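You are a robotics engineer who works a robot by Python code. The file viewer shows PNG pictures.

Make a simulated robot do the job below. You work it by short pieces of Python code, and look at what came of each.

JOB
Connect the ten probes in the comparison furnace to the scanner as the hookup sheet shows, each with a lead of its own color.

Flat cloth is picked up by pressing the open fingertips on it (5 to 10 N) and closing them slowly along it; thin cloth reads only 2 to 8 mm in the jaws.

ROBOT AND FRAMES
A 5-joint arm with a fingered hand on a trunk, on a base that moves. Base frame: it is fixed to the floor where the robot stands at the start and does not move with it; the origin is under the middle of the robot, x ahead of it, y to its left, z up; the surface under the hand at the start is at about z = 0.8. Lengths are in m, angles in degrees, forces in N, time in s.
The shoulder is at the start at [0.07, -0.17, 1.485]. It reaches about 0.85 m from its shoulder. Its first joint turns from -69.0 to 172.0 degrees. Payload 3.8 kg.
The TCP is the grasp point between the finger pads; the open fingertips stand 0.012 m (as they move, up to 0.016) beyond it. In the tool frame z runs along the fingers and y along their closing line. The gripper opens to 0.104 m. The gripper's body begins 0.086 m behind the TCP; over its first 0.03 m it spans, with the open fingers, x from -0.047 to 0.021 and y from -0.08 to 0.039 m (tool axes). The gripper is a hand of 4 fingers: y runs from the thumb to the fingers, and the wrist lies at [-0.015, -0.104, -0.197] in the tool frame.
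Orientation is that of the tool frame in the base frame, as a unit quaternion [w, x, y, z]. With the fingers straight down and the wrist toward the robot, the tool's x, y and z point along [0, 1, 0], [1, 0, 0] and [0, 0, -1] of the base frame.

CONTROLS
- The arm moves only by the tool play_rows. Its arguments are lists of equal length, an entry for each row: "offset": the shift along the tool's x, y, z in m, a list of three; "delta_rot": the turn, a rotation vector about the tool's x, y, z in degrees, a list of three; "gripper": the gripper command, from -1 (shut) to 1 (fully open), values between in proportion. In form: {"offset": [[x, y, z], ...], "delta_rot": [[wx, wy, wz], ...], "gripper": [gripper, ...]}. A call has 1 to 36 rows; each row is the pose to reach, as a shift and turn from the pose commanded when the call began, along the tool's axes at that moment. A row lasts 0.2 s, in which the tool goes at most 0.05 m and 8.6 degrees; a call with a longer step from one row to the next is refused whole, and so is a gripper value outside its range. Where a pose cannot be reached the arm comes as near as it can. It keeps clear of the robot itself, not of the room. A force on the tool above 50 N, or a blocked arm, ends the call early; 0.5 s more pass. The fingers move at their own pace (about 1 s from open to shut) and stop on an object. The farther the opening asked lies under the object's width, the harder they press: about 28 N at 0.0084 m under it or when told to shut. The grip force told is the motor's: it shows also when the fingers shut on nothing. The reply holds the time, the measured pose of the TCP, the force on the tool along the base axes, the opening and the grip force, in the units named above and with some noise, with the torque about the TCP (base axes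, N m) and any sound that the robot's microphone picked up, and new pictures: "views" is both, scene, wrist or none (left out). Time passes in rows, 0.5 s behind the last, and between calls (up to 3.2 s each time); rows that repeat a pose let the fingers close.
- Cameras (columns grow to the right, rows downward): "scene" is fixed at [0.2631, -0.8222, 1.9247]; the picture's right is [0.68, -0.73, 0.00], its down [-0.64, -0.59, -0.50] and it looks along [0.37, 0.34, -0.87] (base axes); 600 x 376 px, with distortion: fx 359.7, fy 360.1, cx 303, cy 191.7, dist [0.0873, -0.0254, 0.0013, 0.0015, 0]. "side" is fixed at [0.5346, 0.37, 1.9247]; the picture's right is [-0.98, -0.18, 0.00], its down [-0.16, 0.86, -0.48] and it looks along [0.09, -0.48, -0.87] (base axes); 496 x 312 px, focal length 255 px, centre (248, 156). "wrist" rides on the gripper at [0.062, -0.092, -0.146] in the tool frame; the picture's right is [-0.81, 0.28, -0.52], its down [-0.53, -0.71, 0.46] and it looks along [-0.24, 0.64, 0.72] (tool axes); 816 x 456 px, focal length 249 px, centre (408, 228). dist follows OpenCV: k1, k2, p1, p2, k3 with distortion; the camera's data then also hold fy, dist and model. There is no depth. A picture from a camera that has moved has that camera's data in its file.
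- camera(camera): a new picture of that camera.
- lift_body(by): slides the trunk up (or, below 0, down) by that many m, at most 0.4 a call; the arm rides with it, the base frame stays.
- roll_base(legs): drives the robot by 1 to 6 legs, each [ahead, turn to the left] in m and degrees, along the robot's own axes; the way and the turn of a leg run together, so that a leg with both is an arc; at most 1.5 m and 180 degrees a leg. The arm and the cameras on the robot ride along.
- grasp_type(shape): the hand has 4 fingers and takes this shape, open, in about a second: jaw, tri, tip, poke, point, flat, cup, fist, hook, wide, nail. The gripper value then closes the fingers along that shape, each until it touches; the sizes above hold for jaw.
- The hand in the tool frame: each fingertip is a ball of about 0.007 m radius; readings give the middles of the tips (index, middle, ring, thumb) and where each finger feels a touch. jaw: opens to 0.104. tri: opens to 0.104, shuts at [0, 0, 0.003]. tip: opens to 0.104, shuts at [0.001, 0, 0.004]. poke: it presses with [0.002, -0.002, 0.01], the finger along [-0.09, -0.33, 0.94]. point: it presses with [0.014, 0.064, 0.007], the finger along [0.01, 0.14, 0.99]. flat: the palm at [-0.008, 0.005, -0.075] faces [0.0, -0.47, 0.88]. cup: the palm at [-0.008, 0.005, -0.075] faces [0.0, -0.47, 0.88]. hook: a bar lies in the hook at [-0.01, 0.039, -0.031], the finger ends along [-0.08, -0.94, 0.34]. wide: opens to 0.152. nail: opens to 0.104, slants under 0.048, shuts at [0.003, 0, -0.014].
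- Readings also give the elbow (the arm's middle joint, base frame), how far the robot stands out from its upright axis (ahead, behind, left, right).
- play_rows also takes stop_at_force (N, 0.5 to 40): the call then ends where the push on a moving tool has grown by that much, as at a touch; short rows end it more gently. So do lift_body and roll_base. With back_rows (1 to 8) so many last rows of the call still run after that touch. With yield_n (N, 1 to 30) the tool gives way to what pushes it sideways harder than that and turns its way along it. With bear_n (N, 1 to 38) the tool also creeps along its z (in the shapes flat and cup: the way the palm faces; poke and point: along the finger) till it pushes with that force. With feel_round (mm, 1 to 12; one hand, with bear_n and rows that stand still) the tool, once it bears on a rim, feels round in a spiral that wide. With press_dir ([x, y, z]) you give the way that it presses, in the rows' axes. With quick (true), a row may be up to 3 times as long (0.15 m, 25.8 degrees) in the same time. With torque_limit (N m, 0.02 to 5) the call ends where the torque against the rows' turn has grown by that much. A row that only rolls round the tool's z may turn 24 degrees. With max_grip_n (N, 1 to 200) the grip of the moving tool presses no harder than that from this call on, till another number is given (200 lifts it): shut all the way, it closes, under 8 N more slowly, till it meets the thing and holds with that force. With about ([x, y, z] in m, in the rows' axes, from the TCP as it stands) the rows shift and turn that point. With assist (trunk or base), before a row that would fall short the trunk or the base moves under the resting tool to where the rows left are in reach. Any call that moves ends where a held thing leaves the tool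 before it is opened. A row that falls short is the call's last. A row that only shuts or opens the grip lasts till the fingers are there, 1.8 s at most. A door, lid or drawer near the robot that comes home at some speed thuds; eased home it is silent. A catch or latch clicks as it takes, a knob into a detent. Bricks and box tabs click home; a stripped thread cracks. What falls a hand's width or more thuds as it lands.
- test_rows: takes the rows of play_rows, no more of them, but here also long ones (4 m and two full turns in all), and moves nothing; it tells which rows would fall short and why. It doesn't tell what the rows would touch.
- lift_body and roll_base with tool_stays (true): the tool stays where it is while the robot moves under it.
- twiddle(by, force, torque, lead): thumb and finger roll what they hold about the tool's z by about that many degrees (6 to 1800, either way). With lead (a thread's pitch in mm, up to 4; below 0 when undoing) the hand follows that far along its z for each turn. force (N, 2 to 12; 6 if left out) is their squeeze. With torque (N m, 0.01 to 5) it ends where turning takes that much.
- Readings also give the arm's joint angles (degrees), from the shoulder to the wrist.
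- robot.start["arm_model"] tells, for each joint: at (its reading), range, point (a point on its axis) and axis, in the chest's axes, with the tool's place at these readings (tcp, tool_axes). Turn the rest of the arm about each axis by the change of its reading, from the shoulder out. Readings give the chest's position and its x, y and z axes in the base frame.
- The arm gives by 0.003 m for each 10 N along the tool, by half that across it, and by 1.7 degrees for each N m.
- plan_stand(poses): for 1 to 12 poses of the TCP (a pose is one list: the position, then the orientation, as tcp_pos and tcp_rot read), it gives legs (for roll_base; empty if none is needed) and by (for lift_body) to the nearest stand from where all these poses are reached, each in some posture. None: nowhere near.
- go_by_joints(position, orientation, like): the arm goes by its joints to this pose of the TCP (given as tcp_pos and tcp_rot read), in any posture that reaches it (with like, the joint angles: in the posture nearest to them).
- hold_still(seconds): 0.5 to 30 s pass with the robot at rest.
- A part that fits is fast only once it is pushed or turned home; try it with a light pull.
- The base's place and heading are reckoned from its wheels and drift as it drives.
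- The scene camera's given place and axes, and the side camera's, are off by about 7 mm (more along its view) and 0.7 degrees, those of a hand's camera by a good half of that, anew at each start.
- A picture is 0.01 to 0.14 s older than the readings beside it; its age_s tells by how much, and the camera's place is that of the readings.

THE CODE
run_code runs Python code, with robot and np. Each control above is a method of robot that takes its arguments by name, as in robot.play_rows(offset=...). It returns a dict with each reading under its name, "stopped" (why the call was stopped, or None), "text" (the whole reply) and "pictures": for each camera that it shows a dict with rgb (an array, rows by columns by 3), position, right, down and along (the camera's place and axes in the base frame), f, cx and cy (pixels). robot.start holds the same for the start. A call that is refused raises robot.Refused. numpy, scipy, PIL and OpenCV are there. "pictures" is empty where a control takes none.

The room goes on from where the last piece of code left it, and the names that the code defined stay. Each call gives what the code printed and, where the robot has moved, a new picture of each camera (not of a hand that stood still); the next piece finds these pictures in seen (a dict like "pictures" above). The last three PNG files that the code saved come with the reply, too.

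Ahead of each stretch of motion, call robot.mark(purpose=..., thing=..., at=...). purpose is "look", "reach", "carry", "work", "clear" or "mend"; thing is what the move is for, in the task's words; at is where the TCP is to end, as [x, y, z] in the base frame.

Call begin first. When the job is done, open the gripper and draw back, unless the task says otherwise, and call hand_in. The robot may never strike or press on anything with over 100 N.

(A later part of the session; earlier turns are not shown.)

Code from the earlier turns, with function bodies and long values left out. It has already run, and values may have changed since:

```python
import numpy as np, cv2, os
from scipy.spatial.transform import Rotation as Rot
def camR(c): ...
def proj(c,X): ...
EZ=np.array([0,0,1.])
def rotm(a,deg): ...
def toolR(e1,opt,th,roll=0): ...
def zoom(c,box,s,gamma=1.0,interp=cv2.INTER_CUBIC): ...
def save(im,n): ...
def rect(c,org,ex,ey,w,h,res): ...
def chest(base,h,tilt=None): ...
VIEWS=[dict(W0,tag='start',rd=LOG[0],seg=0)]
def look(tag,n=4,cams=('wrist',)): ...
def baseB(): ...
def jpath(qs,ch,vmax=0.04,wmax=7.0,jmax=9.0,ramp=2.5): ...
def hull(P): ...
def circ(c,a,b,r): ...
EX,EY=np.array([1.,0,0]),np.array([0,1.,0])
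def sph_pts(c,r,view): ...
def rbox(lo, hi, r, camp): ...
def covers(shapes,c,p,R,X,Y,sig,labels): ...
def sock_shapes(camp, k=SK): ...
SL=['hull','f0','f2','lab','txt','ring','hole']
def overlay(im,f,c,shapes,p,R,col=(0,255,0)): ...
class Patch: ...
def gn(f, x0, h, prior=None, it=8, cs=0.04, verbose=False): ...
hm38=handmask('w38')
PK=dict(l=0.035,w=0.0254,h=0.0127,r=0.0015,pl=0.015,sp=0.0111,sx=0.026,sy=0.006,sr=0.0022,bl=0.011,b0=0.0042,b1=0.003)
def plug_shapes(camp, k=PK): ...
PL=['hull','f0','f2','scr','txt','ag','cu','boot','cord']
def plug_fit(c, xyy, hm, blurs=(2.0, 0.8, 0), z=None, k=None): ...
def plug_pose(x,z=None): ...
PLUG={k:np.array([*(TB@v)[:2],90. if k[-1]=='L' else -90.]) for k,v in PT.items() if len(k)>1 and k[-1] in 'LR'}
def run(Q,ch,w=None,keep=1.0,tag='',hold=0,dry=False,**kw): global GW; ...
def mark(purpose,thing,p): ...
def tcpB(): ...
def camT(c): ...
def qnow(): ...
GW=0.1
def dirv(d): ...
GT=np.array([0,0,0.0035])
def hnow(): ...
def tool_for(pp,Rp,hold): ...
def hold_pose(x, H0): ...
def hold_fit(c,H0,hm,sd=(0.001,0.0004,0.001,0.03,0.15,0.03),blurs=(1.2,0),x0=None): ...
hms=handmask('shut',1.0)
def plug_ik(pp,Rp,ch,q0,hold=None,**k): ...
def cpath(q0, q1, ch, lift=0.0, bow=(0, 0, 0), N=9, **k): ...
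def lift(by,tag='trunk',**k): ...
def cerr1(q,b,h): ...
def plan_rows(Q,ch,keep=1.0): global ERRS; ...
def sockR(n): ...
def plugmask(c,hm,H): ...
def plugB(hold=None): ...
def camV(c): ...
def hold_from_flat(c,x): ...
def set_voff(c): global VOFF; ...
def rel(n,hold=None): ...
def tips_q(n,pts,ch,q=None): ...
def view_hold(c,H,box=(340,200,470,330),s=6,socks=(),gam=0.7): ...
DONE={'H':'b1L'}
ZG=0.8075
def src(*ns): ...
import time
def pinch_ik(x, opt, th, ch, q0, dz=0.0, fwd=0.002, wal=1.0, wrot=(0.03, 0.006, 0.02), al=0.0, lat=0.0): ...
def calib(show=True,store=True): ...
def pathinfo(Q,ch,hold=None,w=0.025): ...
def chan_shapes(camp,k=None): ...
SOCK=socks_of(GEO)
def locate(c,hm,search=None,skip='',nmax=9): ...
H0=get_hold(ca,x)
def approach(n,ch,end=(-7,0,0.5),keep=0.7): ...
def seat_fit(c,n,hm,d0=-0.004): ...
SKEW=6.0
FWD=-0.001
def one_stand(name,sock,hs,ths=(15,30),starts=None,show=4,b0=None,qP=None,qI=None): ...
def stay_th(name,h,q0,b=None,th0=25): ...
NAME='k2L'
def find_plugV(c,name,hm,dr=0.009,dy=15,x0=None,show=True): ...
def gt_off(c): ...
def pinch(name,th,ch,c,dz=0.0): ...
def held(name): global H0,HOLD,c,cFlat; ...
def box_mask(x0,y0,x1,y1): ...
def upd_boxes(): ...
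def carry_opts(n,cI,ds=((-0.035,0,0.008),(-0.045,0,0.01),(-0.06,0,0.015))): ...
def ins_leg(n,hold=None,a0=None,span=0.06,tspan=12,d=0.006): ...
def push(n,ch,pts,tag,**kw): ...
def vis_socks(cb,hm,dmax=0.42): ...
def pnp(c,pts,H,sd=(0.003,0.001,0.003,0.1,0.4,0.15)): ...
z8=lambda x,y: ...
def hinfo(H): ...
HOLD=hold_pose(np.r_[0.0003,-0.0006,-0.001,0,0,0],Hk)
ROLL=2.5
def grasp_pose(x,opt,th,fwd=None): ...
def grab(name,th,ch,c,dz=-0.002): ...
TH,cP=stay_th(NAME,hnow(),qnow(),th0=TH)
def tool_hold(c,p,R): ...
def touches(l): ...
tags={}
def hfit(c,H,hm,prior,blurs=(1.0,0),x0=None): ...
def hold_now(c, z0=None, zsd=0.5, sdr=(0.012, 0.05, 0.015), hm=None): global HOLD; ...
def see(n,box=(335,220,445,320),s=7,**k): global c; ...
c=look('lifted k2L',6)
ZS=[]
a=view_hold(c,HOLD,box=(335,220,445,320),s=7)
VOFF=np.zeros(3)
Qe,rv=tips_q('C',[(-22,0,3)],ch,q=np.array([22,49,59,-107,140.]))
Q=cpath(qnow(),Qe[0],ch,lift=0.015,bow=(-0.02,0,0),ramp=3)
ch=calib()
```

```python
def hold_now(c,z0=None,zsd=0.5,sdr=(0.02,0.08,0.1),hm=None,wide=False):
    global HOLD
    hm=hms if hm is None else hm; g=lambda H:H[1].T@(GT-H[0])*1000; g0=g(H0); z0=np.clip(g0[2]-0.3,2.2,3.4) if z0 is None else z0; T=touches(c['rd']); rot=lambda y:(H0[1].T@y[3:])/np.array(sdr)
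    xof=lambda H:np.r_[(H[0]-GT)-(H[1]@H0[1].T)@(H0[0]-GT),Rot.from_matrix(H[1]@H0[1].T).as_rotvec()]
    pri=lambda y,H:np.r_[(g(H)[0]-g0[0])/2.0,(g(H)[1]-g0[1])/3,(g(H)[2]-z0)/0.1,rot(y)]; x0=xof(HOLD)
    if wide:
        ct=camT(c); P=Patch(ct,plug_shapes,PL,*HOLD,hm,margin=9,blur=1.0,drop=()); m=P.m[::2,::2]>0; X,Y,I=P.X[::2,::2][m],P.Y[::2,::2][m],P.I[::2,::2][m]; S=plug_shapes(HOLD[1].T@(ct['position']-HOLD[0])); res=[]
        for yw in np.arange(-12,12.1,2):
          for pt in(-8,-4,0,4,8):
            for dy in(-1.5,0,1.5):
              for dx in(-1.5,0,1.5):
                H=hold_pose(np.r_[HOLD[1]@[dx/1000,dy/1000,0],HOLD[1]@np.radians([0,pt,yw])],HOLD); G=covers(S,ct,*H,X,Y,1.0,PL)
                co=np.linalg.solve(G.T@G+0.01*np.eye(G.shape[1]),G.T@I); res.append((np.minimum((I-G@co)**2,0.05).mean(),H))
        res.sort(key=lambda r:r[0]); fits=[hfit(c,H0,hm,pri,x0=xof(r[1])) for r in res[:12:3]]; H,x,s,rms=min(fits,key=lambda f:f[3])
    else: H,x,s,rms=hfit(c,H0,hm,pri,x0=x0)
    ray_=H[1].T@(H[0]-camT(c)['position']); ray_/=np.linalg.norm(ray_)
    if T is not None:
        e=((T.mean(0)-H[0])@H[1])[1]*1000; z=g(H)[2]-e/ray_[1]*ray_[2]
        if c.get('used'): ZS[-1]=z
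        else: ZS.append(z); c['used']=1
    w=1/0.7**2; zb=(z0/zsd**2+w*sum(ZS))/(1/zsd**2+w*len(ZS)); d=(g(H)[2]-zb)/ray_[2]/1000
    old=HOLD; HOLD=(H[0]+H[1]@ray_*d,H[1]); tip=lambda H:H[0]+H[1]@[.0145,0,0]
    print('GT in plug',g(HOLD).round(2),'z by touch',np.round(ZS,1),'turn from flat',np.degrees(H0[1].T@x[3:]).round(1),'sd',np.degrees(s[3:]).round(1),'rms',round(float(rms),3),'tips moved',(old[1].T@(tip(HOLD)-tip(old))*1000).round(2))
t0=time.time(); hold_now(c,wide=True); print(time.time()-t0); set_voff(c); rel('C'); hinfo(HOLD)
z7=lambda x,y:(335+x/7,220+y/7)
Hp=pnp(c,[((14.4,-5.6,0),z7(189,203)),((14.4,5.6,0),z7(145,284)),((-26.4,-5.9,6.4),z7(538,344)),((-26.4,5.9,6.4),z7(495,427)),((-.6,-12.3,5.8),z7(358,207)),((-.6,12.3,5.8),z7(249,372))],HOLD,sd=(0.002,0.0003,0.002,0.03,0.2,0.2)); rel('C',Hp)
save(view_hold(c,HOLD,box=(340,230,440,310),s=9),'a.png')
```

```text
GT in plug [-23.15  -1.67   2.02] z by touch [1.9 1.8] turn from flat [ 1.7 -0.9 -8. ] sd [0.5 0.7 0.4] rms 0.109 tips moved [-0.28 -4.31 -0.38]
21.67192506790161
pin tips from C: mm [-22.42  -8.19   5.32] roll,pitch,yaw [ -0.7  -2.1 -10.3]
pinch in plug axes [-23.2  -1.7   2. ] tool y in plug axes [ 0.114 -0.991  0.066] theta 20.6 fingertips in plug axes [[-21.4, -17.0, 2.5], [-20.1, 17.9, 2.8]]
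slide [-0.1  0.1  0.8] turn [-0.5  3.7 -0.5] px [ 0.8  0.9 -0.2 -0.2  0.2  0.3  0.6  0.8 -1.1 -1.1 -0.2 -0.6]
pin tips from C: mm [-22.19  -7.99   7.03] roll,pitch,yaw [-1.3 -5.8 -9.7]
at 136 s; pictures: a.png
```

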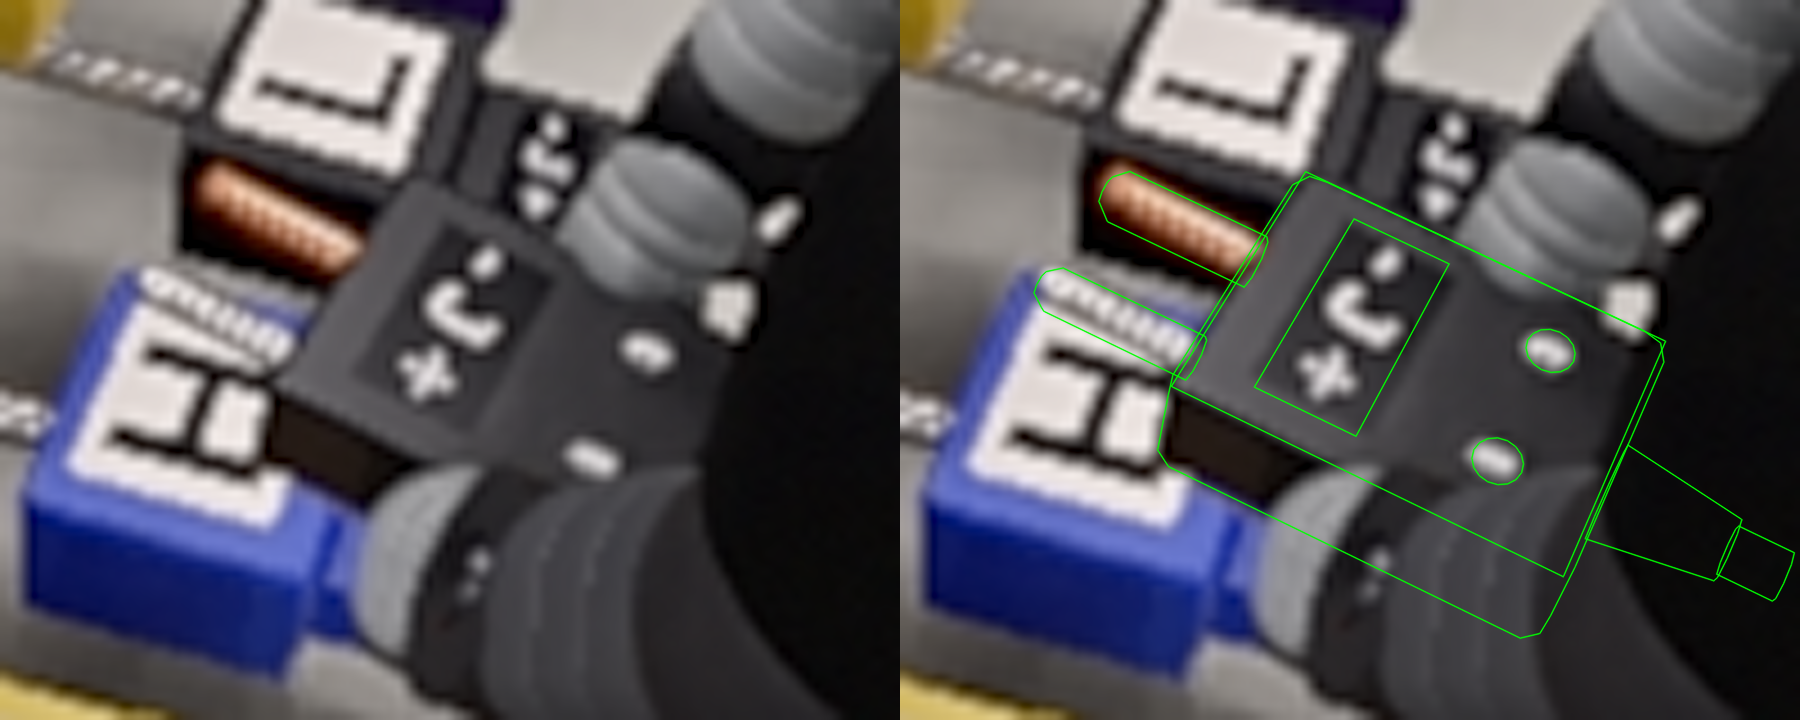

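```python
PL2=PL+['cuh','agh','lbl']
def plug_shapes2(camp,k=PK):
    out=[]
    for lab,P in plug_shapes(camp,k):
        if lab=='txt':
            zt=k['h']/2; out.append(('lbl',np.array([[-0.0172,-0.0104,zt],[-0.0050,-0.0104,zt],[-0.0050,0.0104,zt],[-0.0172,0.0104,zt]]))); out.append(('txt',np.array([[-0.0145,-0.009,zt],[-0.0077,-0.009,zt],[-0.0077,0.009,zt],[-0.0145,0.009,zt]]))); continue
        out.append((lab,P))
        if lab in('cu','ag'):
            y=k['sp']/2*(1 if lab=='ag' else -1); out.append((lab+'h',np.vstack([circ([0,y,0],EY,EZ,0.001)[::2],circ([k['pl']-0.0015,y,0],EY,EZ,0.001)[::2]])))
    return out
cl=VIEWS[[i for i,v in enumerate(VIEWS) if v['tag']=='lifted k2L'][0]]
ct=camT(cl); Hl=hfit(cl,H0,hms,lambda y,H:y/np.array([.002,.0005,.001,.02,.1,.1]))[0]
im=rect(ct,Hl[0]+Hl[1]@[-0.012,0,PK['h']/2],Hl[1]@[0,-1,0],Hl[1]@[-1,0,0],0.036,0.056,0.00008)
ct=camT(c); im2=rect(ct,HOLD[0]+HOLD[1]@[-0.012,0,PK['h']/2],HOLD[1]@[0,-1,0],HOLD[1]@[-1,0,0],0.036,0.056,0.00008)
for I in(im,im2):
    for x_ in(0,-5,-17.2,-35.5): y=int((16-x_)/0.08); cv2.line(I,(0,y),(12,y),(0,255,0),1)
    for y_ in(-12.95,-10.4,10.4,12.95): x_=int((18-y_)/0.08); cv2.line(I,(x_,0),(x_,12),(0,255,0),1)
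save((np.hstack([im,im2])/255.)**0.6*255 .__float__() if 0 else ((np.hstack([im,im2])/255.)**0.6*255).astype(np.uint8),'a.png')
def hfit2(c,H,hm,prior,blurs=(0.8,0),x0=None,cs=0.1,fn=plug_shapes2,lb=PL2):
    ct=camT(c); x=np.zeros(6) if x0 is None else x0
    for b in blurs:
        P=Patch(ct,fn,lb,*hold_pose(x,H),hm,blur=b,drop=('txt','cord'))
        x,s,rms=gn(lambda y:P.res(*hold_pose(y,H)),x,[1e-4]*3+[4e-3]*3,prior=lambda y:prior(y,hold_pose(y,H)),it=8,cs=cs)
    return hold_pose(x,H),x,s,rms
g=lambda H:H[1].T@(GT-H[0])*1000
for fn,lb in((plug_shapes,PL),(plug_shapes2,PL2)):
    for cs_ in(0.04,0.12,0.5):
        H,x_,s_,rms=hfit2(c,HOLD,hms,lambda y,H:np.r_[(g(H)[2]-2.0)/0.1,y[:3]/0.003,(HOLD[1].T@y[3:])/[0.02,0.1,0.1]],cs=cs_,fn=fn,lb=lb); print(fn.__name__,cs_,round(float(rms),3),end=' '); rel('C',H)
```

```text
plug_shapes 0.04 0.108 pin tips from C: mm [-22.47  -8.25   5.26] roll,pitch,yaw [  0.   -2.  -10.7]
plug_shapes 0.12 0.108 pin tips from C: mm [-22.44  -8.29   5.2 ] roll,pitch,yaw [ -0.6  -2.  -10.7]
plug_shapes 0.5 0.108 pin tips from C: mm [-22.44  -8.49   5.15] roll,pitch,yaw [ -0.9  -2.  -11.1]
plug_shapes2 0.04 0.096 pin tips from C: mm [-22.45  -6.93   9.07] roll,pitch,yaw [-1.7 -7.7 -9.1]
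plug_shapes2 0.12 0.096 pin tips from C: mm [-22.37  -6.92   9.03] roll,pitch,yaw [-2.1 -7.7 -8.9]
plug_shapes2 0.5 0.096 pin tips from C: mm [-22.35  -7.22   8.49] roll,pitch,yaw [-2.4 -6.8 -9.3]
at 136 s; pictures: a.png
```

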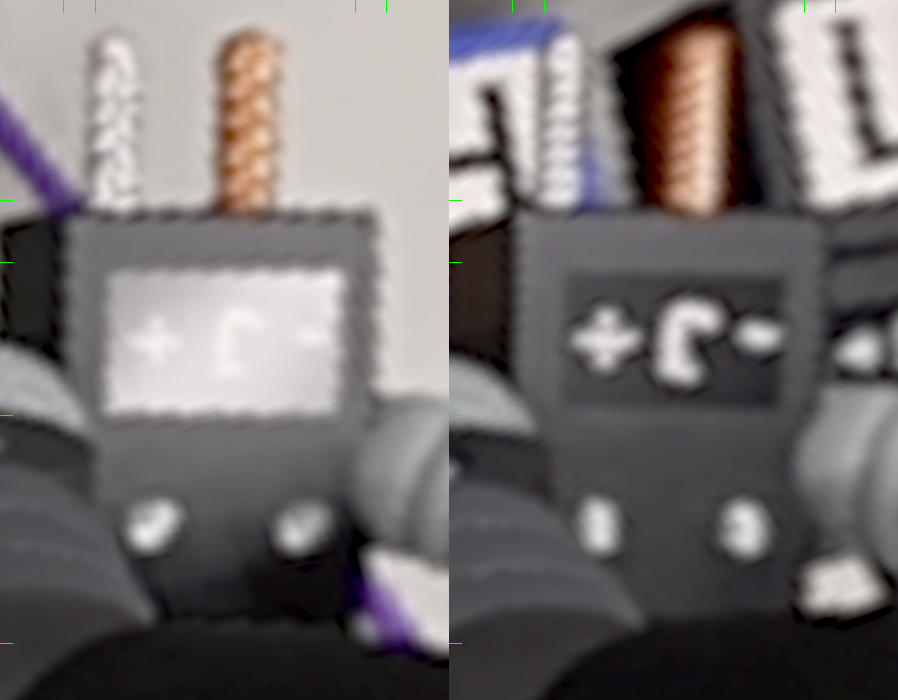

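```python
tags={}
for i,v in enumerate(VIEWS): tags.setdefault(v['tag'],[]).append(i)
ims=[]; TESTS=[]
for tg,nm,x0 in(('hover k1L','k2L',(0.7251,0.0311,91)),('at k1L','k2L',(0.7251,0.0311,91)),('at k2L','p2L',PLUG['p2L']),('held k2L','p1L',PLUG['p1L'])):
    v=VIEWS[tags[tg][-1]]; x_=find_plugV(v,nm,hm38,x0=x0); TESTS.append((v,x_)); p,R=plug_pose(x_)
    I=rect(camV(v),p+R@[-0.012,0,PK['h']/2],R@[0,-1,0],R@[-1,0,0],0.032,0.056,0.00007); I=((I/255.)**0.6*255).astype(np.uint8)
    for x1 in range(15,-41,-5): y=int((16-x1)/0.07); cv2.line(I,(0,y),(12,y),(0,255,0),1)
    for y1 in range(-15,16,5): x1=int((16-y1)/0.07); cv2.line(I,(x1,0),(x1,12),(0,255,0),1)
    ims.append(I)
    if nm!='k2L': PLUG[nm]=x_
save(np.hstack(ims),'a.png')
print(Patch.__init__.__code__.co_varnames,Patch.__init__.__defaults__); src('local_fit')
```

```text
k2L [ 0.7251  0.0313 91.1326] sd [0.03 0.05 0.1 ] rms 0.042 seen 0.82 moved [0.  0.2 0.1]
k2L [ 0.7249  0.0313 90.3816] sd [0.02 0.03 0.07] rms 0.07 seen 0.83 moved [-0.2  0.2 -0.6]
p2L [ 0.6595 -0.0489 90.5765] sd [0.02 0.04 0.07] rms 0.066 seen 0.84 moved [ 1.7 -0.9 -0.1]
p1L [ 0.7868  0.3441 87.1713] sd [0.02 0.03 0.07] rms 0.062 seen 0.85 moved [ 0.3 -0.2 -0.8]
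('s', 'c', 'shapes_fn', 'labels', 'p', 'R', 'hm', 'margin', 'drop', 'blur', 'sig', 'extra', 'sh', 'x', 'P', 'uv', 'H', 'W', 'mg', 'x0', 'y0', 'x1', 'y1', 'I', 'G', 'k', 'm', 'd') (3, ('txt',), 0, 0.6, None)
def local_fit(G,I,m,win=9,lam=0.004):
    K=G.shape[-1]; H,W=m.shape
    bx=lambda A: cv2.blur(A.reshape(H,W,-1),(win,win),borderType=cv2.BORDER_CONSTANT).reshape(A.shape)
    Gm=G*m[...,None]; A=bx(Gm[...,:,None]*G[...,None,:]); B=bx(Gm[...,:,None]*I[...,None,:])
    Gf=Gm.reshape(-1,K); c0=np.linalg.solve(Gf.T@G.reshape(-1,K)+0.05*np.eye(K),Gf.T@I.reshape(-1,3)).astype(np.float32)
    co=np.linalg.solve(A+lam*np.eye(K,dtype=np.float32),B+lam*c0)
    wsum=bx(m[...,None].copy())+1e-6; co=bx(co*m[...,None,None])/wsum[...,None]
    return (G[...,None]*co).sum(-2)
at 136 s; pictures: a.png
```

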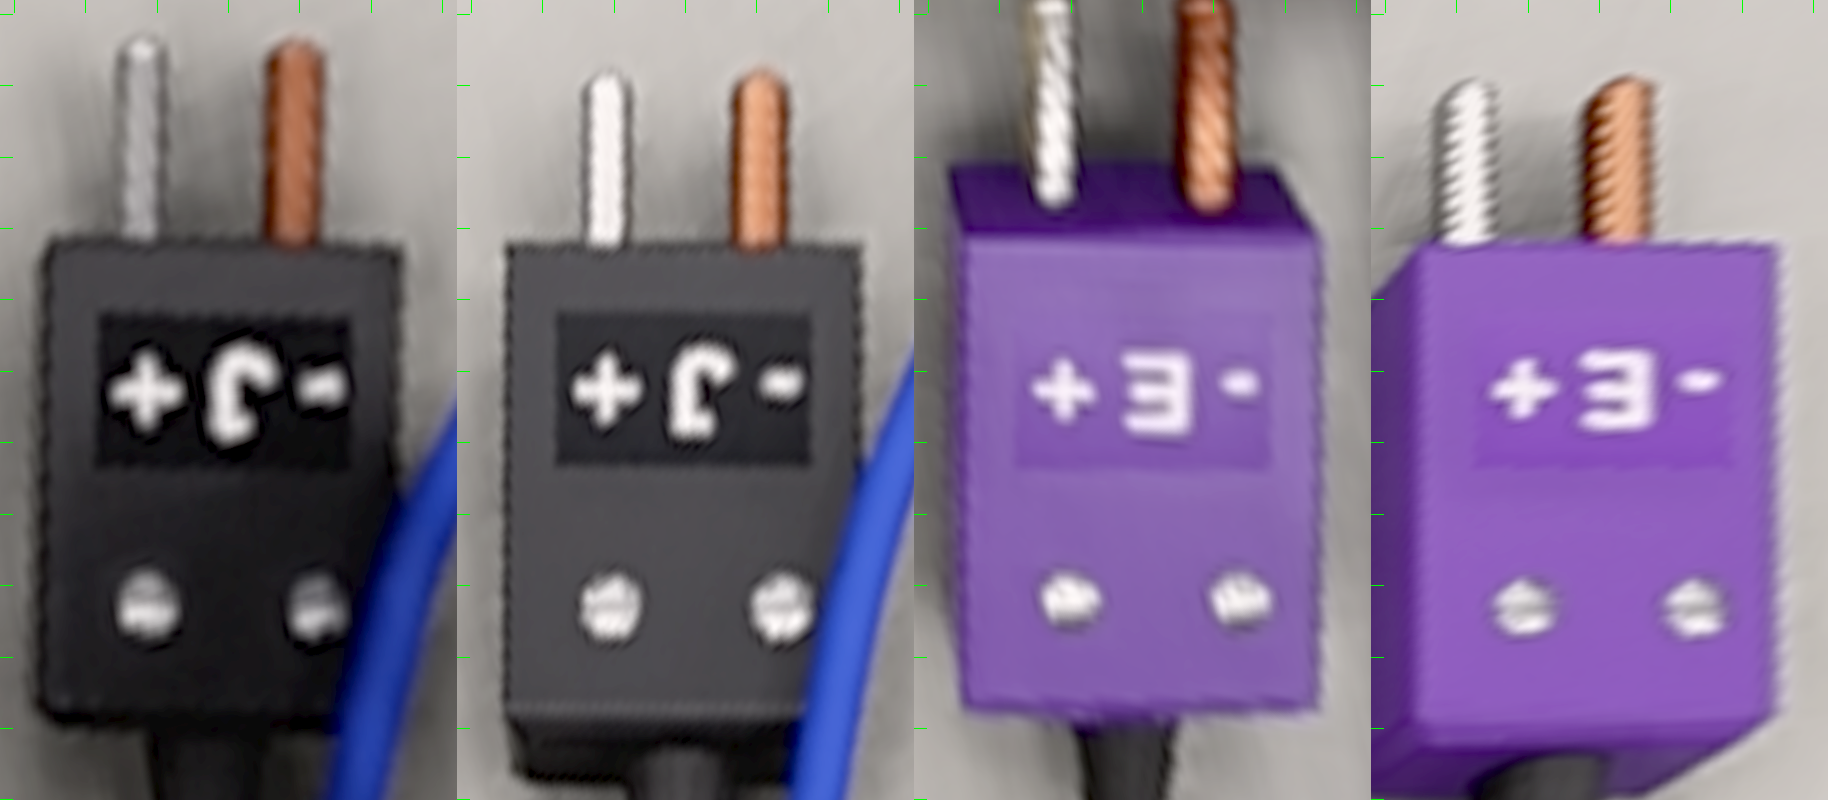

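```python
PL3=['hull','f0','f2','scr','lbl','gl','txt','ag','ag1','ag2','cu','cu1','cu2','boot','cord']
PK3=dict(PK); PK3.update(r=0.0014,w=0.0256,l=0.0352,h=0.0128,ra=0.00168,rc=0.00205,sz=0.0008,pl=0.0146)
def plug_shapes3(camp,k=None):
    k=k or PK3; zt=k['h']/2; pins=[]; Rc=lambda x0,x1,y0,y1:np.array([[x0,y0,zt*1000],[x1,y0,zt*1000],[x1,y1,zt*1000],[x0,y1,zt*1000]])/1000
    for lab,y,r in(('ag',k['sp']/2,k['ra']),('cu',-k['sp']/2,k['rc'])):
        w=np.array([0,camp[1]-y,camp[2]]); n=np.cross(EX,w/np.linalg.norm(w)); tipc=np.array([k['pl']-r,y,0]); b=np.array([0,y,0.])
        s=[(lab,np.vstack([circ(b,EY,EZ,r)[::2],sph_pts(tipc,r,(tipc-camp)/np.linalg.norm(tipc-camp))]))]
        for i,(a0,a1) in enumerate(((-0.55,0),(0,0.55))): s.append((lab+str(i+1),np.array([b+n*r*a0,b+n*r*a1,tipc+n*r*a1,tipc+n*r*a0])))
        pins.append(s)
    if camp[1]>0: pins=pins[::-1]
    pins=pins[0]+pins[1]
    boot=[('boot',np.vstack([circ([-k['l'],0,0],EY,EZ,k['b0'])[::2],circ([-k['l']-k['bl'],0,0],EY,EZ,k['b1'])[::2]]))]
    cord=[('cord',np.vstack([circ([-k['l']-k['bl'],0,0],EY,EZ,0.0022)[::2],circ([-k['l']-k['bl']-0.005,0,0],EY,EZ,0.0022)[::2]]))]
    b=rbox((-k['l'],-k['w']/2,-k['h']/2),(0,k['w']/2,k['h']/2),k['r'],camp)
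    b+=[('scr',circ([-0.0263,y,zt+k['sz']],EX,EY,0.0021)) for y in(0.006,-0.006)]
    b+=[('lbl',Rc(-16.55,-5.9,-8.9,8.9)),('gl',Rc(-11.9,-10.6,3.1,7.9)),('gl',Rc(-13.9,-8.6,4.85,6.15)),('gl',Rc(-11.55,-10.05,-8.1,-5.3)),('txt',Rc(-14,-8.6,-2.6,0.6))]
    if camp[0]>0: return cord+boot+b+pins
    if camp[0]<-k['l']: return pins+b+boot+cord
    return pins+cord+boot+b
def test_flat(v,x_,hm,fn,lb,cs_=0.1):
    p,R=plug_pose(x_); H=tool_hold(v,p,R); ray_=H[1].T@(H[0]-camT(v)['position']); ray_/=np.linalg.norm(ray_); mid=lambda H:H[0]+H[1]@[-0.02,0,0]
    Hs=hold_pose(np.r_[0,0,0,H[1]@np.radians([0,2,1.3])],H) if np.linalg.norm(H[0]-GT)<0.04 else H
    ct=camT(v); x=np.zeros(6); pose=lambda x:(mid(H)+H[1]@x[:3]+(H[1]@Rot.from_rotvec(x[3:]).as_matrix())@[0.02,0,0],H[1]@Rot.from_rotvec(x[3:]).as_matrix()); x[4:]=np.radians([2,1.3])
    for b in(0.8,0,0):
        P=Patch(ct,fn,lb,*pose(x),hm,blur=b,drop=('txt','cord')); x,s,rms=gn(lambda y:P.res(*pose(y)),x,[1e-4]*3+[4e-3]*3,prior=lambda y:y/[.003,.003,.0001,.02,.15,.15],it=6,cs=cs_)
    return f"{(x[:2]*1000).round(2)} deg {np.degrees(x[3:]).round(1)} sd {np.degrees(s[4:]).round(1)} rms {rms:.3f}"
T2=[(VIEWS[tags[t][i]],x0,hm) for t,i,x0,hm in(('grip b1L',0,(0.831,0.178,100.4),hms),('held k1L',0,(0.8139,-0.0269,88.5),hms),('at k1L',0,(0.8136,-0.0271,91.1),hm38),('held k2L',0,(0.7242,0.031,88.8),hms),('at k2L',0,(0.7251,0.0308,90.7),hm38),('held k2L',1,(0.7428,0.1922,45.3),hms),('lying k2L',0,(0.746,0.1861,50.3),hm38))]
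for v,x0,hm in T2:
    x_=plug_fit(camV(v),x0,hm,blurs=(0.8,0))[0]; print(v['tag'],'| old',test_flat(v,x_,hm,plug_shapes,PL),'| new',test_flat(v,x_,hm,plug_shapes3,PL3))
for cs_ in(0.04,0.12,0.5):
    H,x_,s_,rms=hfit2(c,HOLD,hms,lambda y,H:np.r_[(g(H)[2]-2.0)/0.1,y[:3]/0.003,(HOLD[1].T@y[3:])/[0.02,0.1,0.1]],cs=cs_,fn=plug_shapes3,lb=PL3,blurs=(0.8,0,0)); print(cs_,round(float(rms),3),end=' '); rel('C',H)
```

```text
grip b1L | old [ 0.  -0.1] deg [ 0.1  0.7 -0.2] sd [0.5 0.4] rms 0.043 | new [-0.06 -0.2 ] deg [0.6 0.3 0.5] sd [0.4 0.3] rms 0.042
held k1L | old [-0.04  0.02] deg [ 0.4  0.  -0. ] sd [0.6 0.4] rms 0.046 | new [ 0.03 -0.31] deg [0.9 0.  0.7] sd [0.3 0.2] rms 0.046
at k1L | old [-0.08  0.06] deg [ 1.5  1.1 -0.7] sd [0.4 0.2] rms 0.042 | new [-0.08  0.22] deg [ 1.6 -0.1 -0.5] sd [0.3 0.2] rms 0.042
held k2L | old [-0.08  0.05] deg [ 0.7  0.9 -0.6] sd [0.6 0.4] rms 0.048 | new [0.06 0.4 ] deg [ 1.5 -0.9 -0.2] sd [0.4 0.2] rms 0.044
at k2L | old [-0.06  0.05] deg [ 0.5  0.5 -0.4] sd [0.6 0.3] rms 0.047 | new [0.12 0.43] deg [ 1.9 -1.  -0.5] sd [0.4 0.2] rms 0.042
held k2L | old [-0.04 -0.01] deg [ 0.6  2.8 -1.7] sd [0.4 0.2] rms 0.077 | new [0.06 0.43] deg [-0.2 -1.  -1.1] sd [0.4 0.3] rms 0.055
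lying k2L | old [-0.02 -0.03] deg [2.3 0.2 0.2] sd [0.3 0.2] rms 0.044 | new [-0.05  0.01] deg [ 1.4 -0.3  0.2] sd [0.3 0.1] rms 0.045
0.04 0.096 pin tips from C: mm [-22.3   -7.87   7.11] roll,pitch,yaw [ -0.8  -4.8 -10.4]
0.12 0.095 pin tips from C: mm [-22.29  -7.89   7.14] roll,pitch,yaw [ -0.6  -4.9 -10.4]
0.5 0.095 pin tips from C: mm [-22.4   -8.2    6.59] roll,pitch,yaw [ -0.9  -4.3 -10.8]
at 136 s; pictures: none, as the robot has not moved
```

```python
plug_shapes_old=plug_shapes; PL_old=PL
def plug_shapes(camp,k=None): return plug_shapes3(camp)
PL=PL3; PLx=['phull','pf0','pf2','pscr','pboot']
def shp(n):
    base=sock_shapes if n.isalpha() else chan_shapes
    if n not in DONE: return base,SL
    def fn(camp):
        s=[(l if l=='txt' else 'p'+l,P) for l,P in plug_shapes_old(camp) if l not in('ag','cu','cord')]; b=[x for x in base(camp) if x[0] not in('ring','hole')]
        return b+s if camp[0]<0 else s+b
    return fn,SL+PLx
def hfit(c,H,hm,prior,blurs=(0.8,0,0),x0=None): return hfit2(c,H,hm,prior,blurs=blurs,x0=x0,cs=0.08,fn=plug_shapes,lb=PL)
def seat_fit(c,n,hm,d0=-0.004):
    cb=camV(c); Rs=sockR(n); base=sock_shapes if n.isalpha() else chan_shapes
    def pose(x): R=Rs@Rot.from_rotvec(x[3:]).as_matrix(); return SOCK[n]+Rs@x[:3],R
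    sm=np.zeros((456,816),np.uint8)
    for lab,P in base(Rs.T@(cb['position']-SOCK[n]))[:1 if n.isalpha() else 0]: cv2.fillPoly(sm,[np.round(hull(proj(cb,SOCK[n]+P@Rs.T))-0.5).astype(np.int32)],1)
    fn=lambda cp:[s for s in plug_shapes(cp) if s[0][:2] not in('ag','cu')]; x=np.array([d0,0,0,0,0,0.]); m=hm*(cv2.dilate(sm,np.ones((3,3),np.uint8))==0)
    for b in(1.2,0.6,0):
        P=Patch(cb,fn,PL,*pose(x),m,blur=b,drop=('txt','cord')); x,s,rms=gn(lambda y:P.res(*pose(y)),x,[1e-4]*3+[4e-3]*3,prior=lambda y:(y-[d0,0,0,0,0,0])/[0.004,0.0003,0.0003,0.02,0.04,0.05],it=6,cs=0.08)
    print('plug face from',n,'mm',(x[:3]*1000).round(2),'deg',np.degrees(x[3:]).round(1),'rms',round(float(rms),3)); return pose(x)
HOLD=H; hold_now(c); set_voff(c); rel('C')
for d in(-4,0,7,14,20): Qe,rv=tips_q('C',[(d,0,0)],ch); print(d,Qe[0].round(),rv.round(1),cerr1(Qe[0],baseB(),hnow())[0].round(3))
```

```text
GT in plug [-23.25  -1.97   2.17] z by touch [1.9 2.4] turn from flat [ 1.6 -3.7 -8.1] sd [0.2 0.3 0.2] rms 0.096 tips moved [0.1  0.27 0.45]
pin tips from C: mm [-22.28  -7.94   7.05] roll,pitch,yaw [ -0.8  -4.9 -10.3]
-4 [  22.   50.   62. -109.  131.] [-2.3 -0.1 -0.2] 0.019
0 [  22.   50.   61. -108.  131.] [-1.9 -0.1 -0.2] 0.019
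7 [  23.   50.   59. -106.  130.] [-1.3 -0.  -0.1] 0.019
14 [  25.   50.   57. -104.  130.] [-0.6 -0.  -0.1] 0.02
20 [  26.   50.   55. -103.  129.] [0.1 0.  0. ] 0.02
at 136 s; pictures: none, as the robot has not moved
```

```python
def axis_view(c,n,box,s=12,gam=0.7):
    cb=camV(c); ct=camT(c); im,f_=zoom(cb,box,s,gam); raw=im.copy(); Rs=sockR(n)
    overlay(im,f_,ct,[x for x in plug_shapes(HOLD[1].T@(ct['position']-HOLD[0])) if x[0] in('hull','f2','ag','cu','scr','lbl','gl')],*HOLD)
    for I in(raw,im):
        for y,r in((0.00555,0.0022),(-0.00555,0.00256)):
            P=f_(proj(cb,SOCK[n]+np.array([[-d,y,0] for d in np.arange(0,0.0221,0.002)])@Rs.T))
            for p_ in P: cv2.circle(I,tuple(np.round(p_*8).astype(int).tolist()),10,(255,0,0) if I is im else (0,0,255),-1,cv2.LINE_AA,3)
            overlay(I,f_,cb,[('h',circ([0,y,0],EY,EZ,r))],SOCK[n],Rs,(255,0,0))
    return np.hstack([raw,im])
def see(n,box=None,s=9,**k):
    global c
    c=look('at '+n,8); locate(c,plugmask(c,hms,HOLD),nmax=8); hold_now(c,**k); set_voff(c); tp,rv=rel(n); u=proj(camT(c),HOLD[0]).astype(int)
    save(axis_view(c,n,box or (u[0]-45,u[1]-35,u[0]+50,u[1]+35),s),'a.png'); return tp
approach('C',ch,end=(-4.5,0,0),keep=1.0); ch=calib(); see('C')
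```

```text
pin tips from C: mm [-22.28  -7.94   7.05] roll,pitch,yaw [ -0.8  -4.9 -10.3]
end turn [-2.3 -0.1 -0.2]
[line up C] 5 rows; miss mm [ 1.1  0.2 -0.9] deg [ 0.21 -0.01 -0.02]
tcpB [0.8783 0.1197 0.9099] q [  21.6   49.7   62.5 -109.4  131.5] F [0.0565 0.3111 0.1   ] w 0.0207 ff 12.5 base [ 0.096 -0.004 72.151] tilt [ 2.14 -0.67] stop None
['touch: [[0.0022, 0.0113, 0.0041], -, -, [0.0042, -0.0158, 0.0029]]']
calib dp [ 0.9 -0.3 -1.2] dr [0.1 0.  0. ] err 18.4 bias [-3.7 -0.2  8.4 -8.4  3.1]
located: shift [-0. -0.  0.] view [-0.1 -0.1 -0.2 -1.2 -0.8  0.1] px {'A': 0.4, 'B': 0.21, 'C': 0.3, 'F': 0.35, 'D': 0.28, 'G': 0.09, 'E': 0.07}
GT in plug [-23.06  -2.55   2.22] z by touch [1.9 2.4 2.4] turn from flat [ 1.3 -5.6 -3.5] sd [0.3 0.5 0.3] rms 0.073 tips moved [-0.47  3.62  1.12]
pin tips from C: mm [-3.79  4.04  1.3 ] roll,pitch,yaw [-2.2 -1.8  4.5]
at 137 s; pictures: scene, wrist, side, a.png
```

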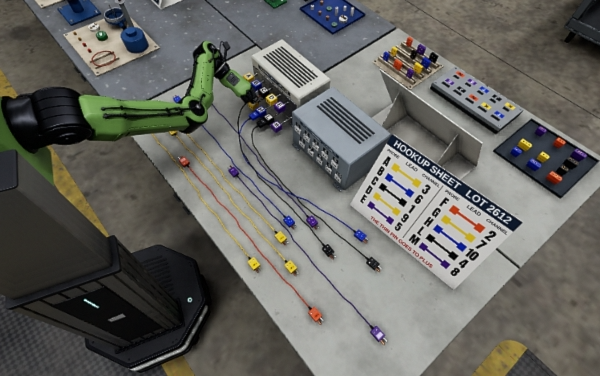

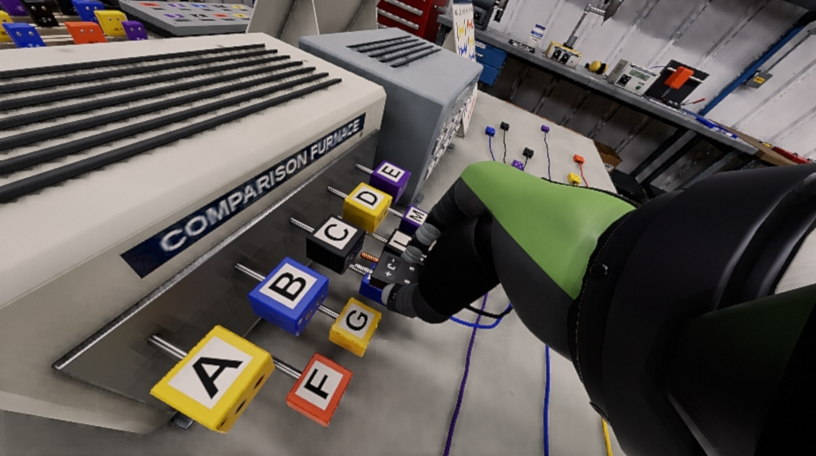

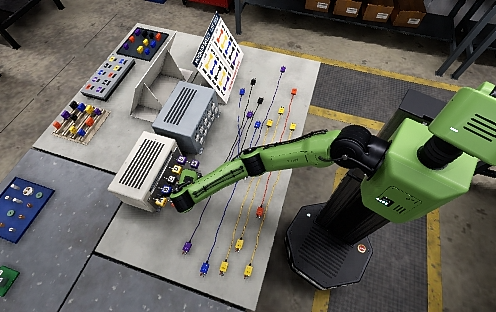

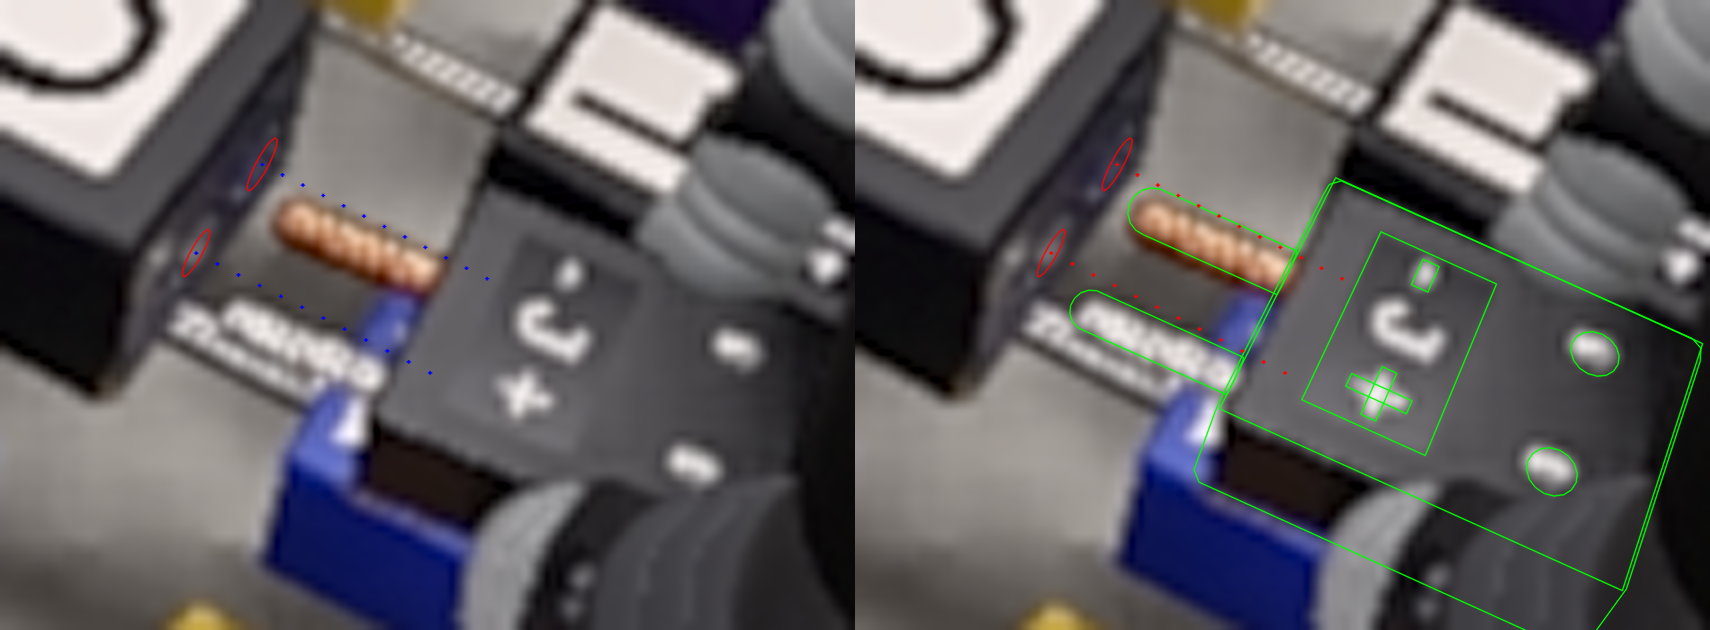

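```python
def cu_prof(c,H,x0=0.005,x1=0.0125):
    ct=camT(c); ys=np.arange(-0.0125,0.0012,0.0001); xs=np.arange(x0,x1,0.0003); X=H[0]+(xs[:,None,None]*EX+ys[None,:,None]*EY)@H[1].T
    uv=(proj(ct,X)-0.5).astype(np.float32); I=cv2.remap(c['f32'].astype(np.float32),uv[...,0],uv[...,1],cv2.INTER_CUBIC).mean(0)
    return ys*1000,I
def cu_off(c,H):
    ys,I=cu_prof(c,H); r=np.clip(I[:,0]-I[:,2],0,None)/(I[:,0]+40)*np.clip(1.6-2*np.abs((I[:,1]-I[:,2])/(I[:,0]-I[:,2]+8)-0.35)/0.5,0,1)
    i=np.argmax(np.convolve(r,np.ones(40),'same')); th=0.45*np.median(r[max(i-18,0):i+18]); a=b=i
    while a>0 and (r[a]>th or i-a<12): a-=1
    while b<len(r)-1 and (r[b]>th or b-i<12): b+=1
    return (ys[a]+ys[b])/2+5.585,ys[b]-ys[a]
for v,x0,hm in T2:
    x_=plug_fit(camV(v),x0,hm,blurs=(0.8,0))[0]; print(v['tag'],np.round(cu_off(v,tool_hold(v,*plug_pose(x_))),2),end='; ')
print('\nnow',cu_off(c,HOLD))
ys,I=cu_prof(c,HOLD); print(np.c_[ys,I][::7].round(0))
```

```text
grip b1L [-0.37  5.1 ]; held k1L [-0.22  5.2 ]; at k1L [-0.12  5.  ]; held k2L [-0.22  5.2 ]; at k2L [-0.12  5.2 ]; held k2L [-0.12  5.6 ]; lying k2L [-0.12  5.4 ]; 
now (np.float64(0.9349999999999516), np.float64(5.899999999999965))
[[-12. 109. 103.  99.]
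 [-12. 111. 106. 101.]
 [-11. 114. 108. 104.]
 [-10. 116. 111. 106.]
 [-10. 119. 113. 108.]
 [ -9. 123. 116. 111.]
 [ -8. 123. 114. 106.]
 [ -8. 110.  92.  78.]
 [ -7. 117.  87.  64.]
 [ -6. 179. 134. 101.]
 [ -6. 208. 151. 112.]
 [ -5. 187. 122.  84.]
 [ -4. 154.  91.  60.]
 [ -3.  99.  48.  26.]
 [ -3.  50.  16.   3.]
 [ -2.  44.  26.  19.]
 [ -1.  55.  46.  42.]
 [ -1.  52.  47.  45.]
 [  0.  49.  45.  43.]
 [  1.  48.  44.  41.]]
at 137 s; pictures: none, as the robot has not moved
```

```python
def cu_off(c,H):
    ys,I=cu_prof(c,H); r=np.clip(I[:,0]-I[:,2]-10,0,None)/(I[:,0]+120)*np.clip(1.6-2*np.abs((I[:,1]-I[:,2])/(I[:,0]-I[:,2]+8)-0.35)/0.5,0,1)
    i=np.argmax(np.convolve(r,np.ones(40),'same')); th=0.5*np.median(r[max(i-18,0):i+18]); a=b=i
    while a>0 and (r[a]>th or i-a<12): a-=1
    while b<len(r)-1 and (r[b]>th or b-i<12): b+=1
    return (ys[a]+ys[b])/2+5.585+0.15,ys[b]-ys[a]
def hold_now(c,z0=None,zsd=0.5,sdr=(0.02,0.08,0.1),hm=None,wide=False,cu=True):
    global HOLD
    hm=hms if hm is None else hm; g=lambda H:H[1].T@(GT-H[0])*1000; g0=g(H0); z0=np.clip(g0[2]-0.3,2.2,3.4) if z0 is None else z0; T=touches(c['rd']); rot=lambda y:(H0[1].T@y[3:])/np.array(sdr); ct=camT(c); cp=ct['position']
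    xof=lambda H:np.r_[(H[0]-GT)-(H[1]@H0[1].T)@(H0[0]-GT),Rot.from_matrix(H[1]@H0[1].T).as_rotvec()]
    pri=lambda y,H:np.r_[(g(H)[0]-g0[0])/2.0,(g(H)[1]-g0[1])/3,(g(H)[2]-z0)/0.1,rot(y)]
    H,x,s,rms=hfit(c,H0,hm,pri,x0=xof(HOLD),blurs=(1.5,0.8,0))
    if wide or rms>0.105:
        P=Patch(ct,plug_shapes,PL,*HOLD,hm,margin=9,blur=1.0,drop=()); m=P.m[::2,::2]>0; X,Y,I=P.X[::2,::2][m],P.Y[::2,::2][m],P.I[::2,::2][m]; S=plug_shapes(HOLD[1].T@(cp-HOLD[0])); res=[]
        for yw in np.arange(-12,12.1,2):
          for pt in(-8,-4,0,4,8):
            for dy in(-1.5,0,1.5):
              for dx in(-1.2,1.2):
                Hq=hold_pose(np.r_[HOLD[1]@[dx/1000,dy/1000,0],HOLD[1]@np.radians([0,pt,yw])],HOLD); G=covers(S,ct,*Hq,X,Y,1.0,PL)
                co=np.linalg.solve(G.T@G+0.01*np.eye(G.shape[1]),G.T@I); res.append((np.minimum((I-G@co)**2,0.05).mean(),Hq))
        res.sort(key=lambda r:r[0]); H,x,s,rms=min([(H,x,s,rms)]+[hfit(c,H0,hm,pri,x0=xof(r[1]),blurs=(0.8,0)) for r in res[:9:3]],key=lambda f:f[3])
    off=(0,0)
    if cu:
        off=cu_off(c,H)
        if 4.0<off[1]<6.3:
            M=H[0]+H[1]@[0.00875,-0.005585+off[0]/1000,0]
            def lat(H): a,d=H[1].T@(cp-H[0]),H[1].T@(M-cp); return (a-d*a[2]/d[2])[1]*1000+5.585
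            H,x,s,rms=hfit(c,H0,hm,lambda y,H:np.r_[pri(y,H),lat(H)/0.06],x0=x,blurs=(0,))
    ray_=H[1].T@(H[0]-cp); ray_/=np.linalg.norm(ray_)
    if T is not None:
        e=((T.mean(0)-H[0])@H[1])[1]*1000; z=g(H)[2]-e/ray_[1]*ray_[2]
        if c.get('used'): ZS[-1]=z
        else: ZS.append(z); c['used']=1
    w=1/0.7**2; zb=(z0/zsd**2+w*sum(ZS))/(1/zsd**2+w*len(ZS)); d=(g(H)[2]-zb)/ray_[2]/1000
    old=HOLD; HOLD=(H[0]+H[1]@ray_*d,H[1]); tip=lambda H:H[0]+H[1]@[.0145,0,0]
    print('GT in plug',g(HOLD).round(2),'z by touch',np.round(ZS,1),'turn from flat',np.degrees(H0[1].T@x[3:]).round(1),'cu',np.round(off,2),'rms',round(float(rms),3),'tips moved',(old[1].T@(tip(HOLD)-tip(old))*1000).round(2))
print([np.round(cu_off(v,tool_hold(v,*plug_pose(plug_fit(camV(v),x0,hm,blurs=(0.8,0))[0]))),2).tolist() for v,x0,hm in T2])
hold_now(c); set_voff(c); rel('C')
def nudge(n,ch,end=(-2,0,0),wrot=None):
    q0=qnow(); Q,rv=tips_q(n,[end],ch); print('end turn',rv.round(1)); return run([q0+(Q[0]-q0)*s for s in(0.2,0.55,0.85,1)],ch,tag='nudge '+n)
nudge('C',ch,(-2.2,0,0)); ch=calib(); see('C')
```

```text
[[-0.37, 4.4], [-0.12, 4.5], [-0.02, 4.3], [-0.22, 4.5], [-0.07, 4.6], [-0.07, 4.8], [-0.07, 4.8]]
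GT in plug [-22.77  -2.1    2.07] z by touch [1.9 2.4 1.6] turn from flat [ 1.2 -3.1 -2.5] cu [0.38 5.1 ] rms 0.066 tips moved [-0.46  0.18 -1.42]
pin tips from C: mm [-4.21  4.12 -0.14] roll,pitch,yaw [-2.4  0.6  5.4]
end turn [-0.8 -0.  -0.1]
[nudge C] 4 rows; miss mm [1.2 1.6 0.1] deg [ 0.31 -0.07  0.07]
tcpB [0.8812 0.1206 0.9096] q [  25.    49.2   58.  -109.4  135.1] F [-0.0423 -0.4101  0.4   ] w 0.0207 ff 12.2 base [ 0.095 -0.004 72.153] tilt [ 2.14 -0.68] stop None
['touch: [[0.0008, 0.0116, 0.0035], -, -, [0.0044, -0.0149, 0.003]]']
calib dp [-0.2 -1.8 -1.6] dr [-0.2  0.1 -0.1] err 18.0 bias [-3.4 -0.4  8.1 -8.   3. ]
located: shift [-0.  -0.1 -0. ] view [ 0.1 -0.4 -0.6 -0.3  0.6 -0.7] px {'B': 0.04, 'C': 0.23, 'F': 0.12, 'D': 0.27, 'G': 0.43, 'E': 0.06}
GT in plug [-22.73  -2.11   2.17] z by touch [1.9 2.4 1.6 2.7] turn from flat [ 1.1 -1.9 -3.3] cu [0.38 5.1 ] rms 0.064 tips moved [-0.07 -0.54 -0.92]
pin tips from C: mm [-1.07  0.93 -1.27] roll,pitch,yaw [-0.6  1.2 -0.8]
at 139 s; pictures: scene, wrist, side, a.png
```

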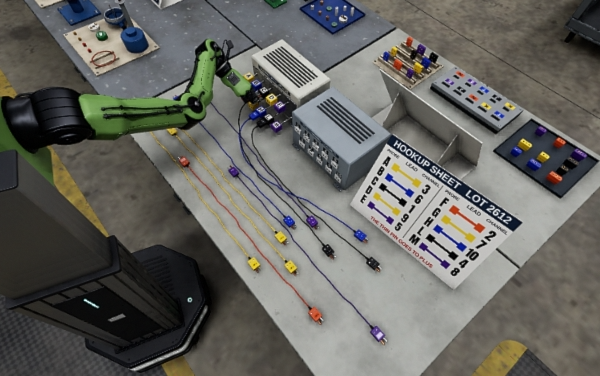

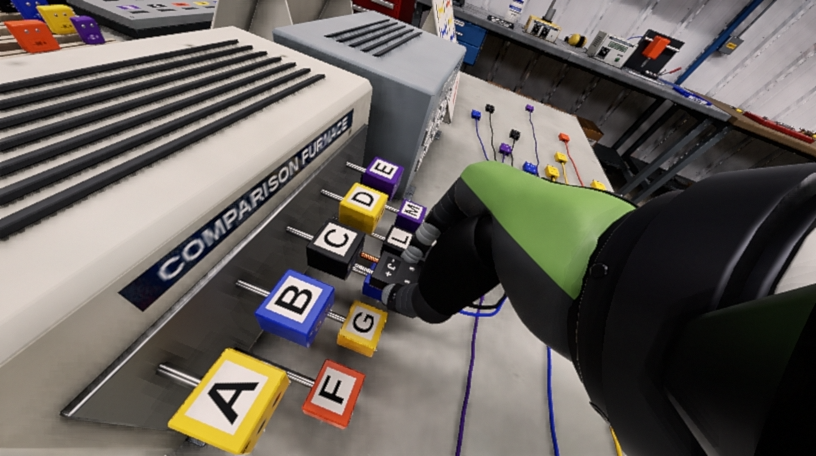

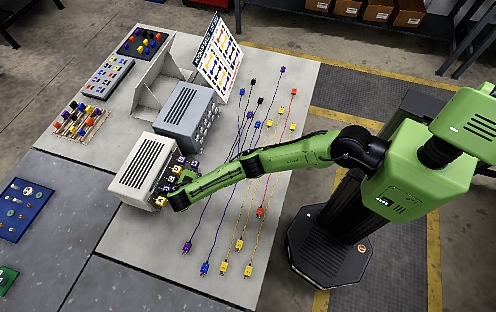

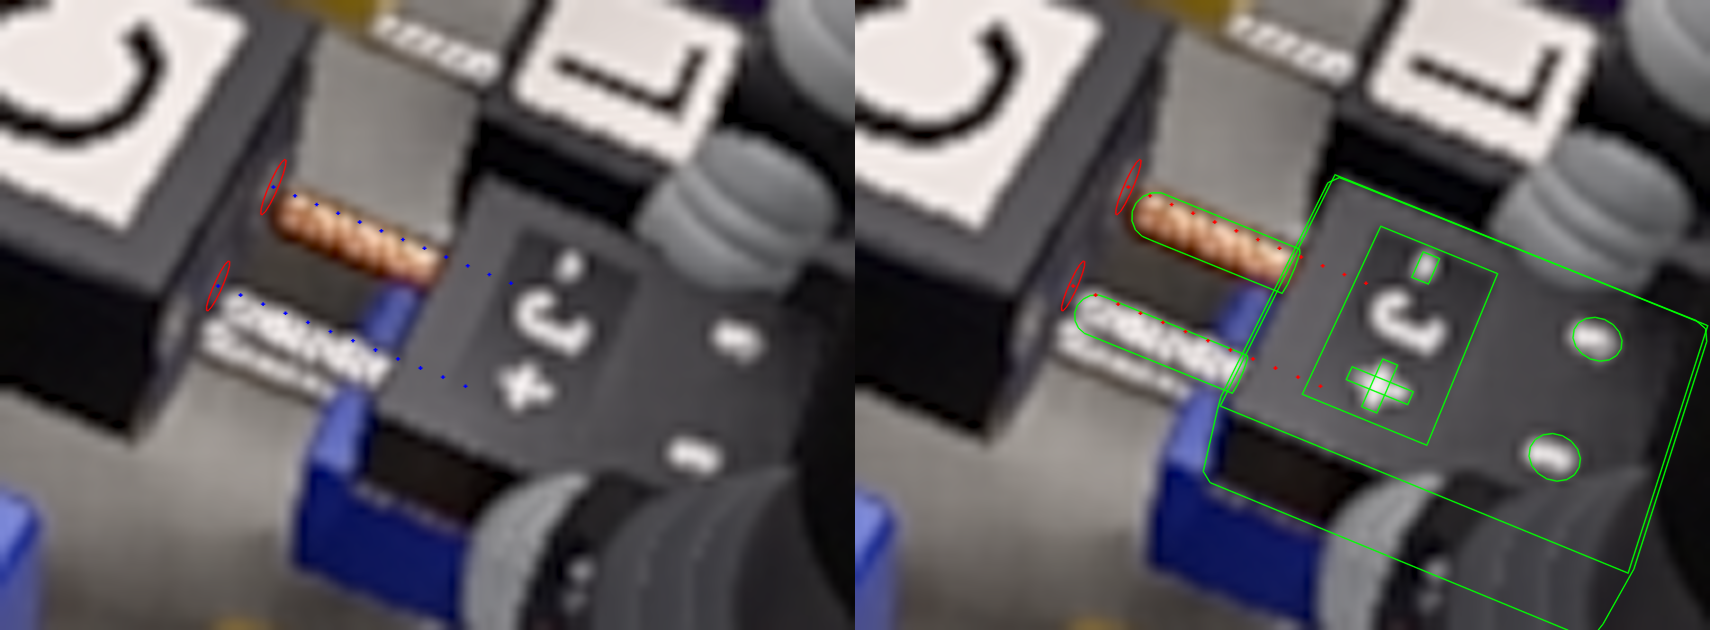

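```python
def tips_q2(n,pts,ch,R=None):
    # like tips_q, but the plug keeps its present turn
    q=qnow(); Q=[]; Rs=sockR(n); R=plugB()[1] if R is None else R
    for d in pts:
        q,e,rv=plug_ik(SOCK[n]-VOFF+Rs@(np.array(d)/1000)-R@[0.0145,0,0],R,ch,q,wrot=(0.012,0.025,0.025)); Q.append(q)
    return Q
Rkeep=plugB()[1]
mark('work','push second black plug into probe C',tool_for(SOCK['C'],sockR('C'),HOLD)[0])
run(tips_q2('C',[(-1.3,0,-0.1),(-1.2,-0.1,-0.1),(0,-0.1,-0.1),(1.5,-0.2,-0.1),(3,-0.2,-0.1)],ch),ch,tag='enter C'); rel('C')
c=look('in C',6); locate(c,plugmask(c,hms,HOLD),nmax=8); set_voff(c); rel('C'); u=proj(camT(c),HOLD[0]).astype(int); save(axis_view(c,'C',(u[0]-45,u[1]-35,u[0]+50,u[1]+35),9),'a.png')
```

```text
[enter C] 5 rows; miss mm [-0.3 -0.   0.3] deg [ 0.06 -0.2  -0.13]
tcpB [0.8849 0.1194 0.9111] q [  25.3   49.5   57.5 -108.9  134.9] F [-0.1272 -0.5233  1.    ] w 0.0214 ff 13.0 base [ 0.095 -0.004 72.143] tilt [ 2.14 -0.67] stop None
['touch: [[0.0016, 0.0102, 0.0036], -, -, [0.0028, -0.0155, 0.0026]]']
pin tips from C: mm [ 2.68 -0.33  0.36] roll,pitch,yaw [-0.3  1.  -1. ]
located: shift [ 0. -0. -0.] view [ 0.  -0.1 -0.2 -1.3  0.9 -0.2] px {'B': 0.05, 'C': 0.27, 'F': 0.12, 'D': 0.21, 'G': 0.42, 'E': 0.08}
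pin tips from C: mm [ 2.66 -0.2   0.87] roll,pitch,yaw [-0.3  1.  -1. ]
at 140 s; pictures: scene, wrist, side, a.png
```

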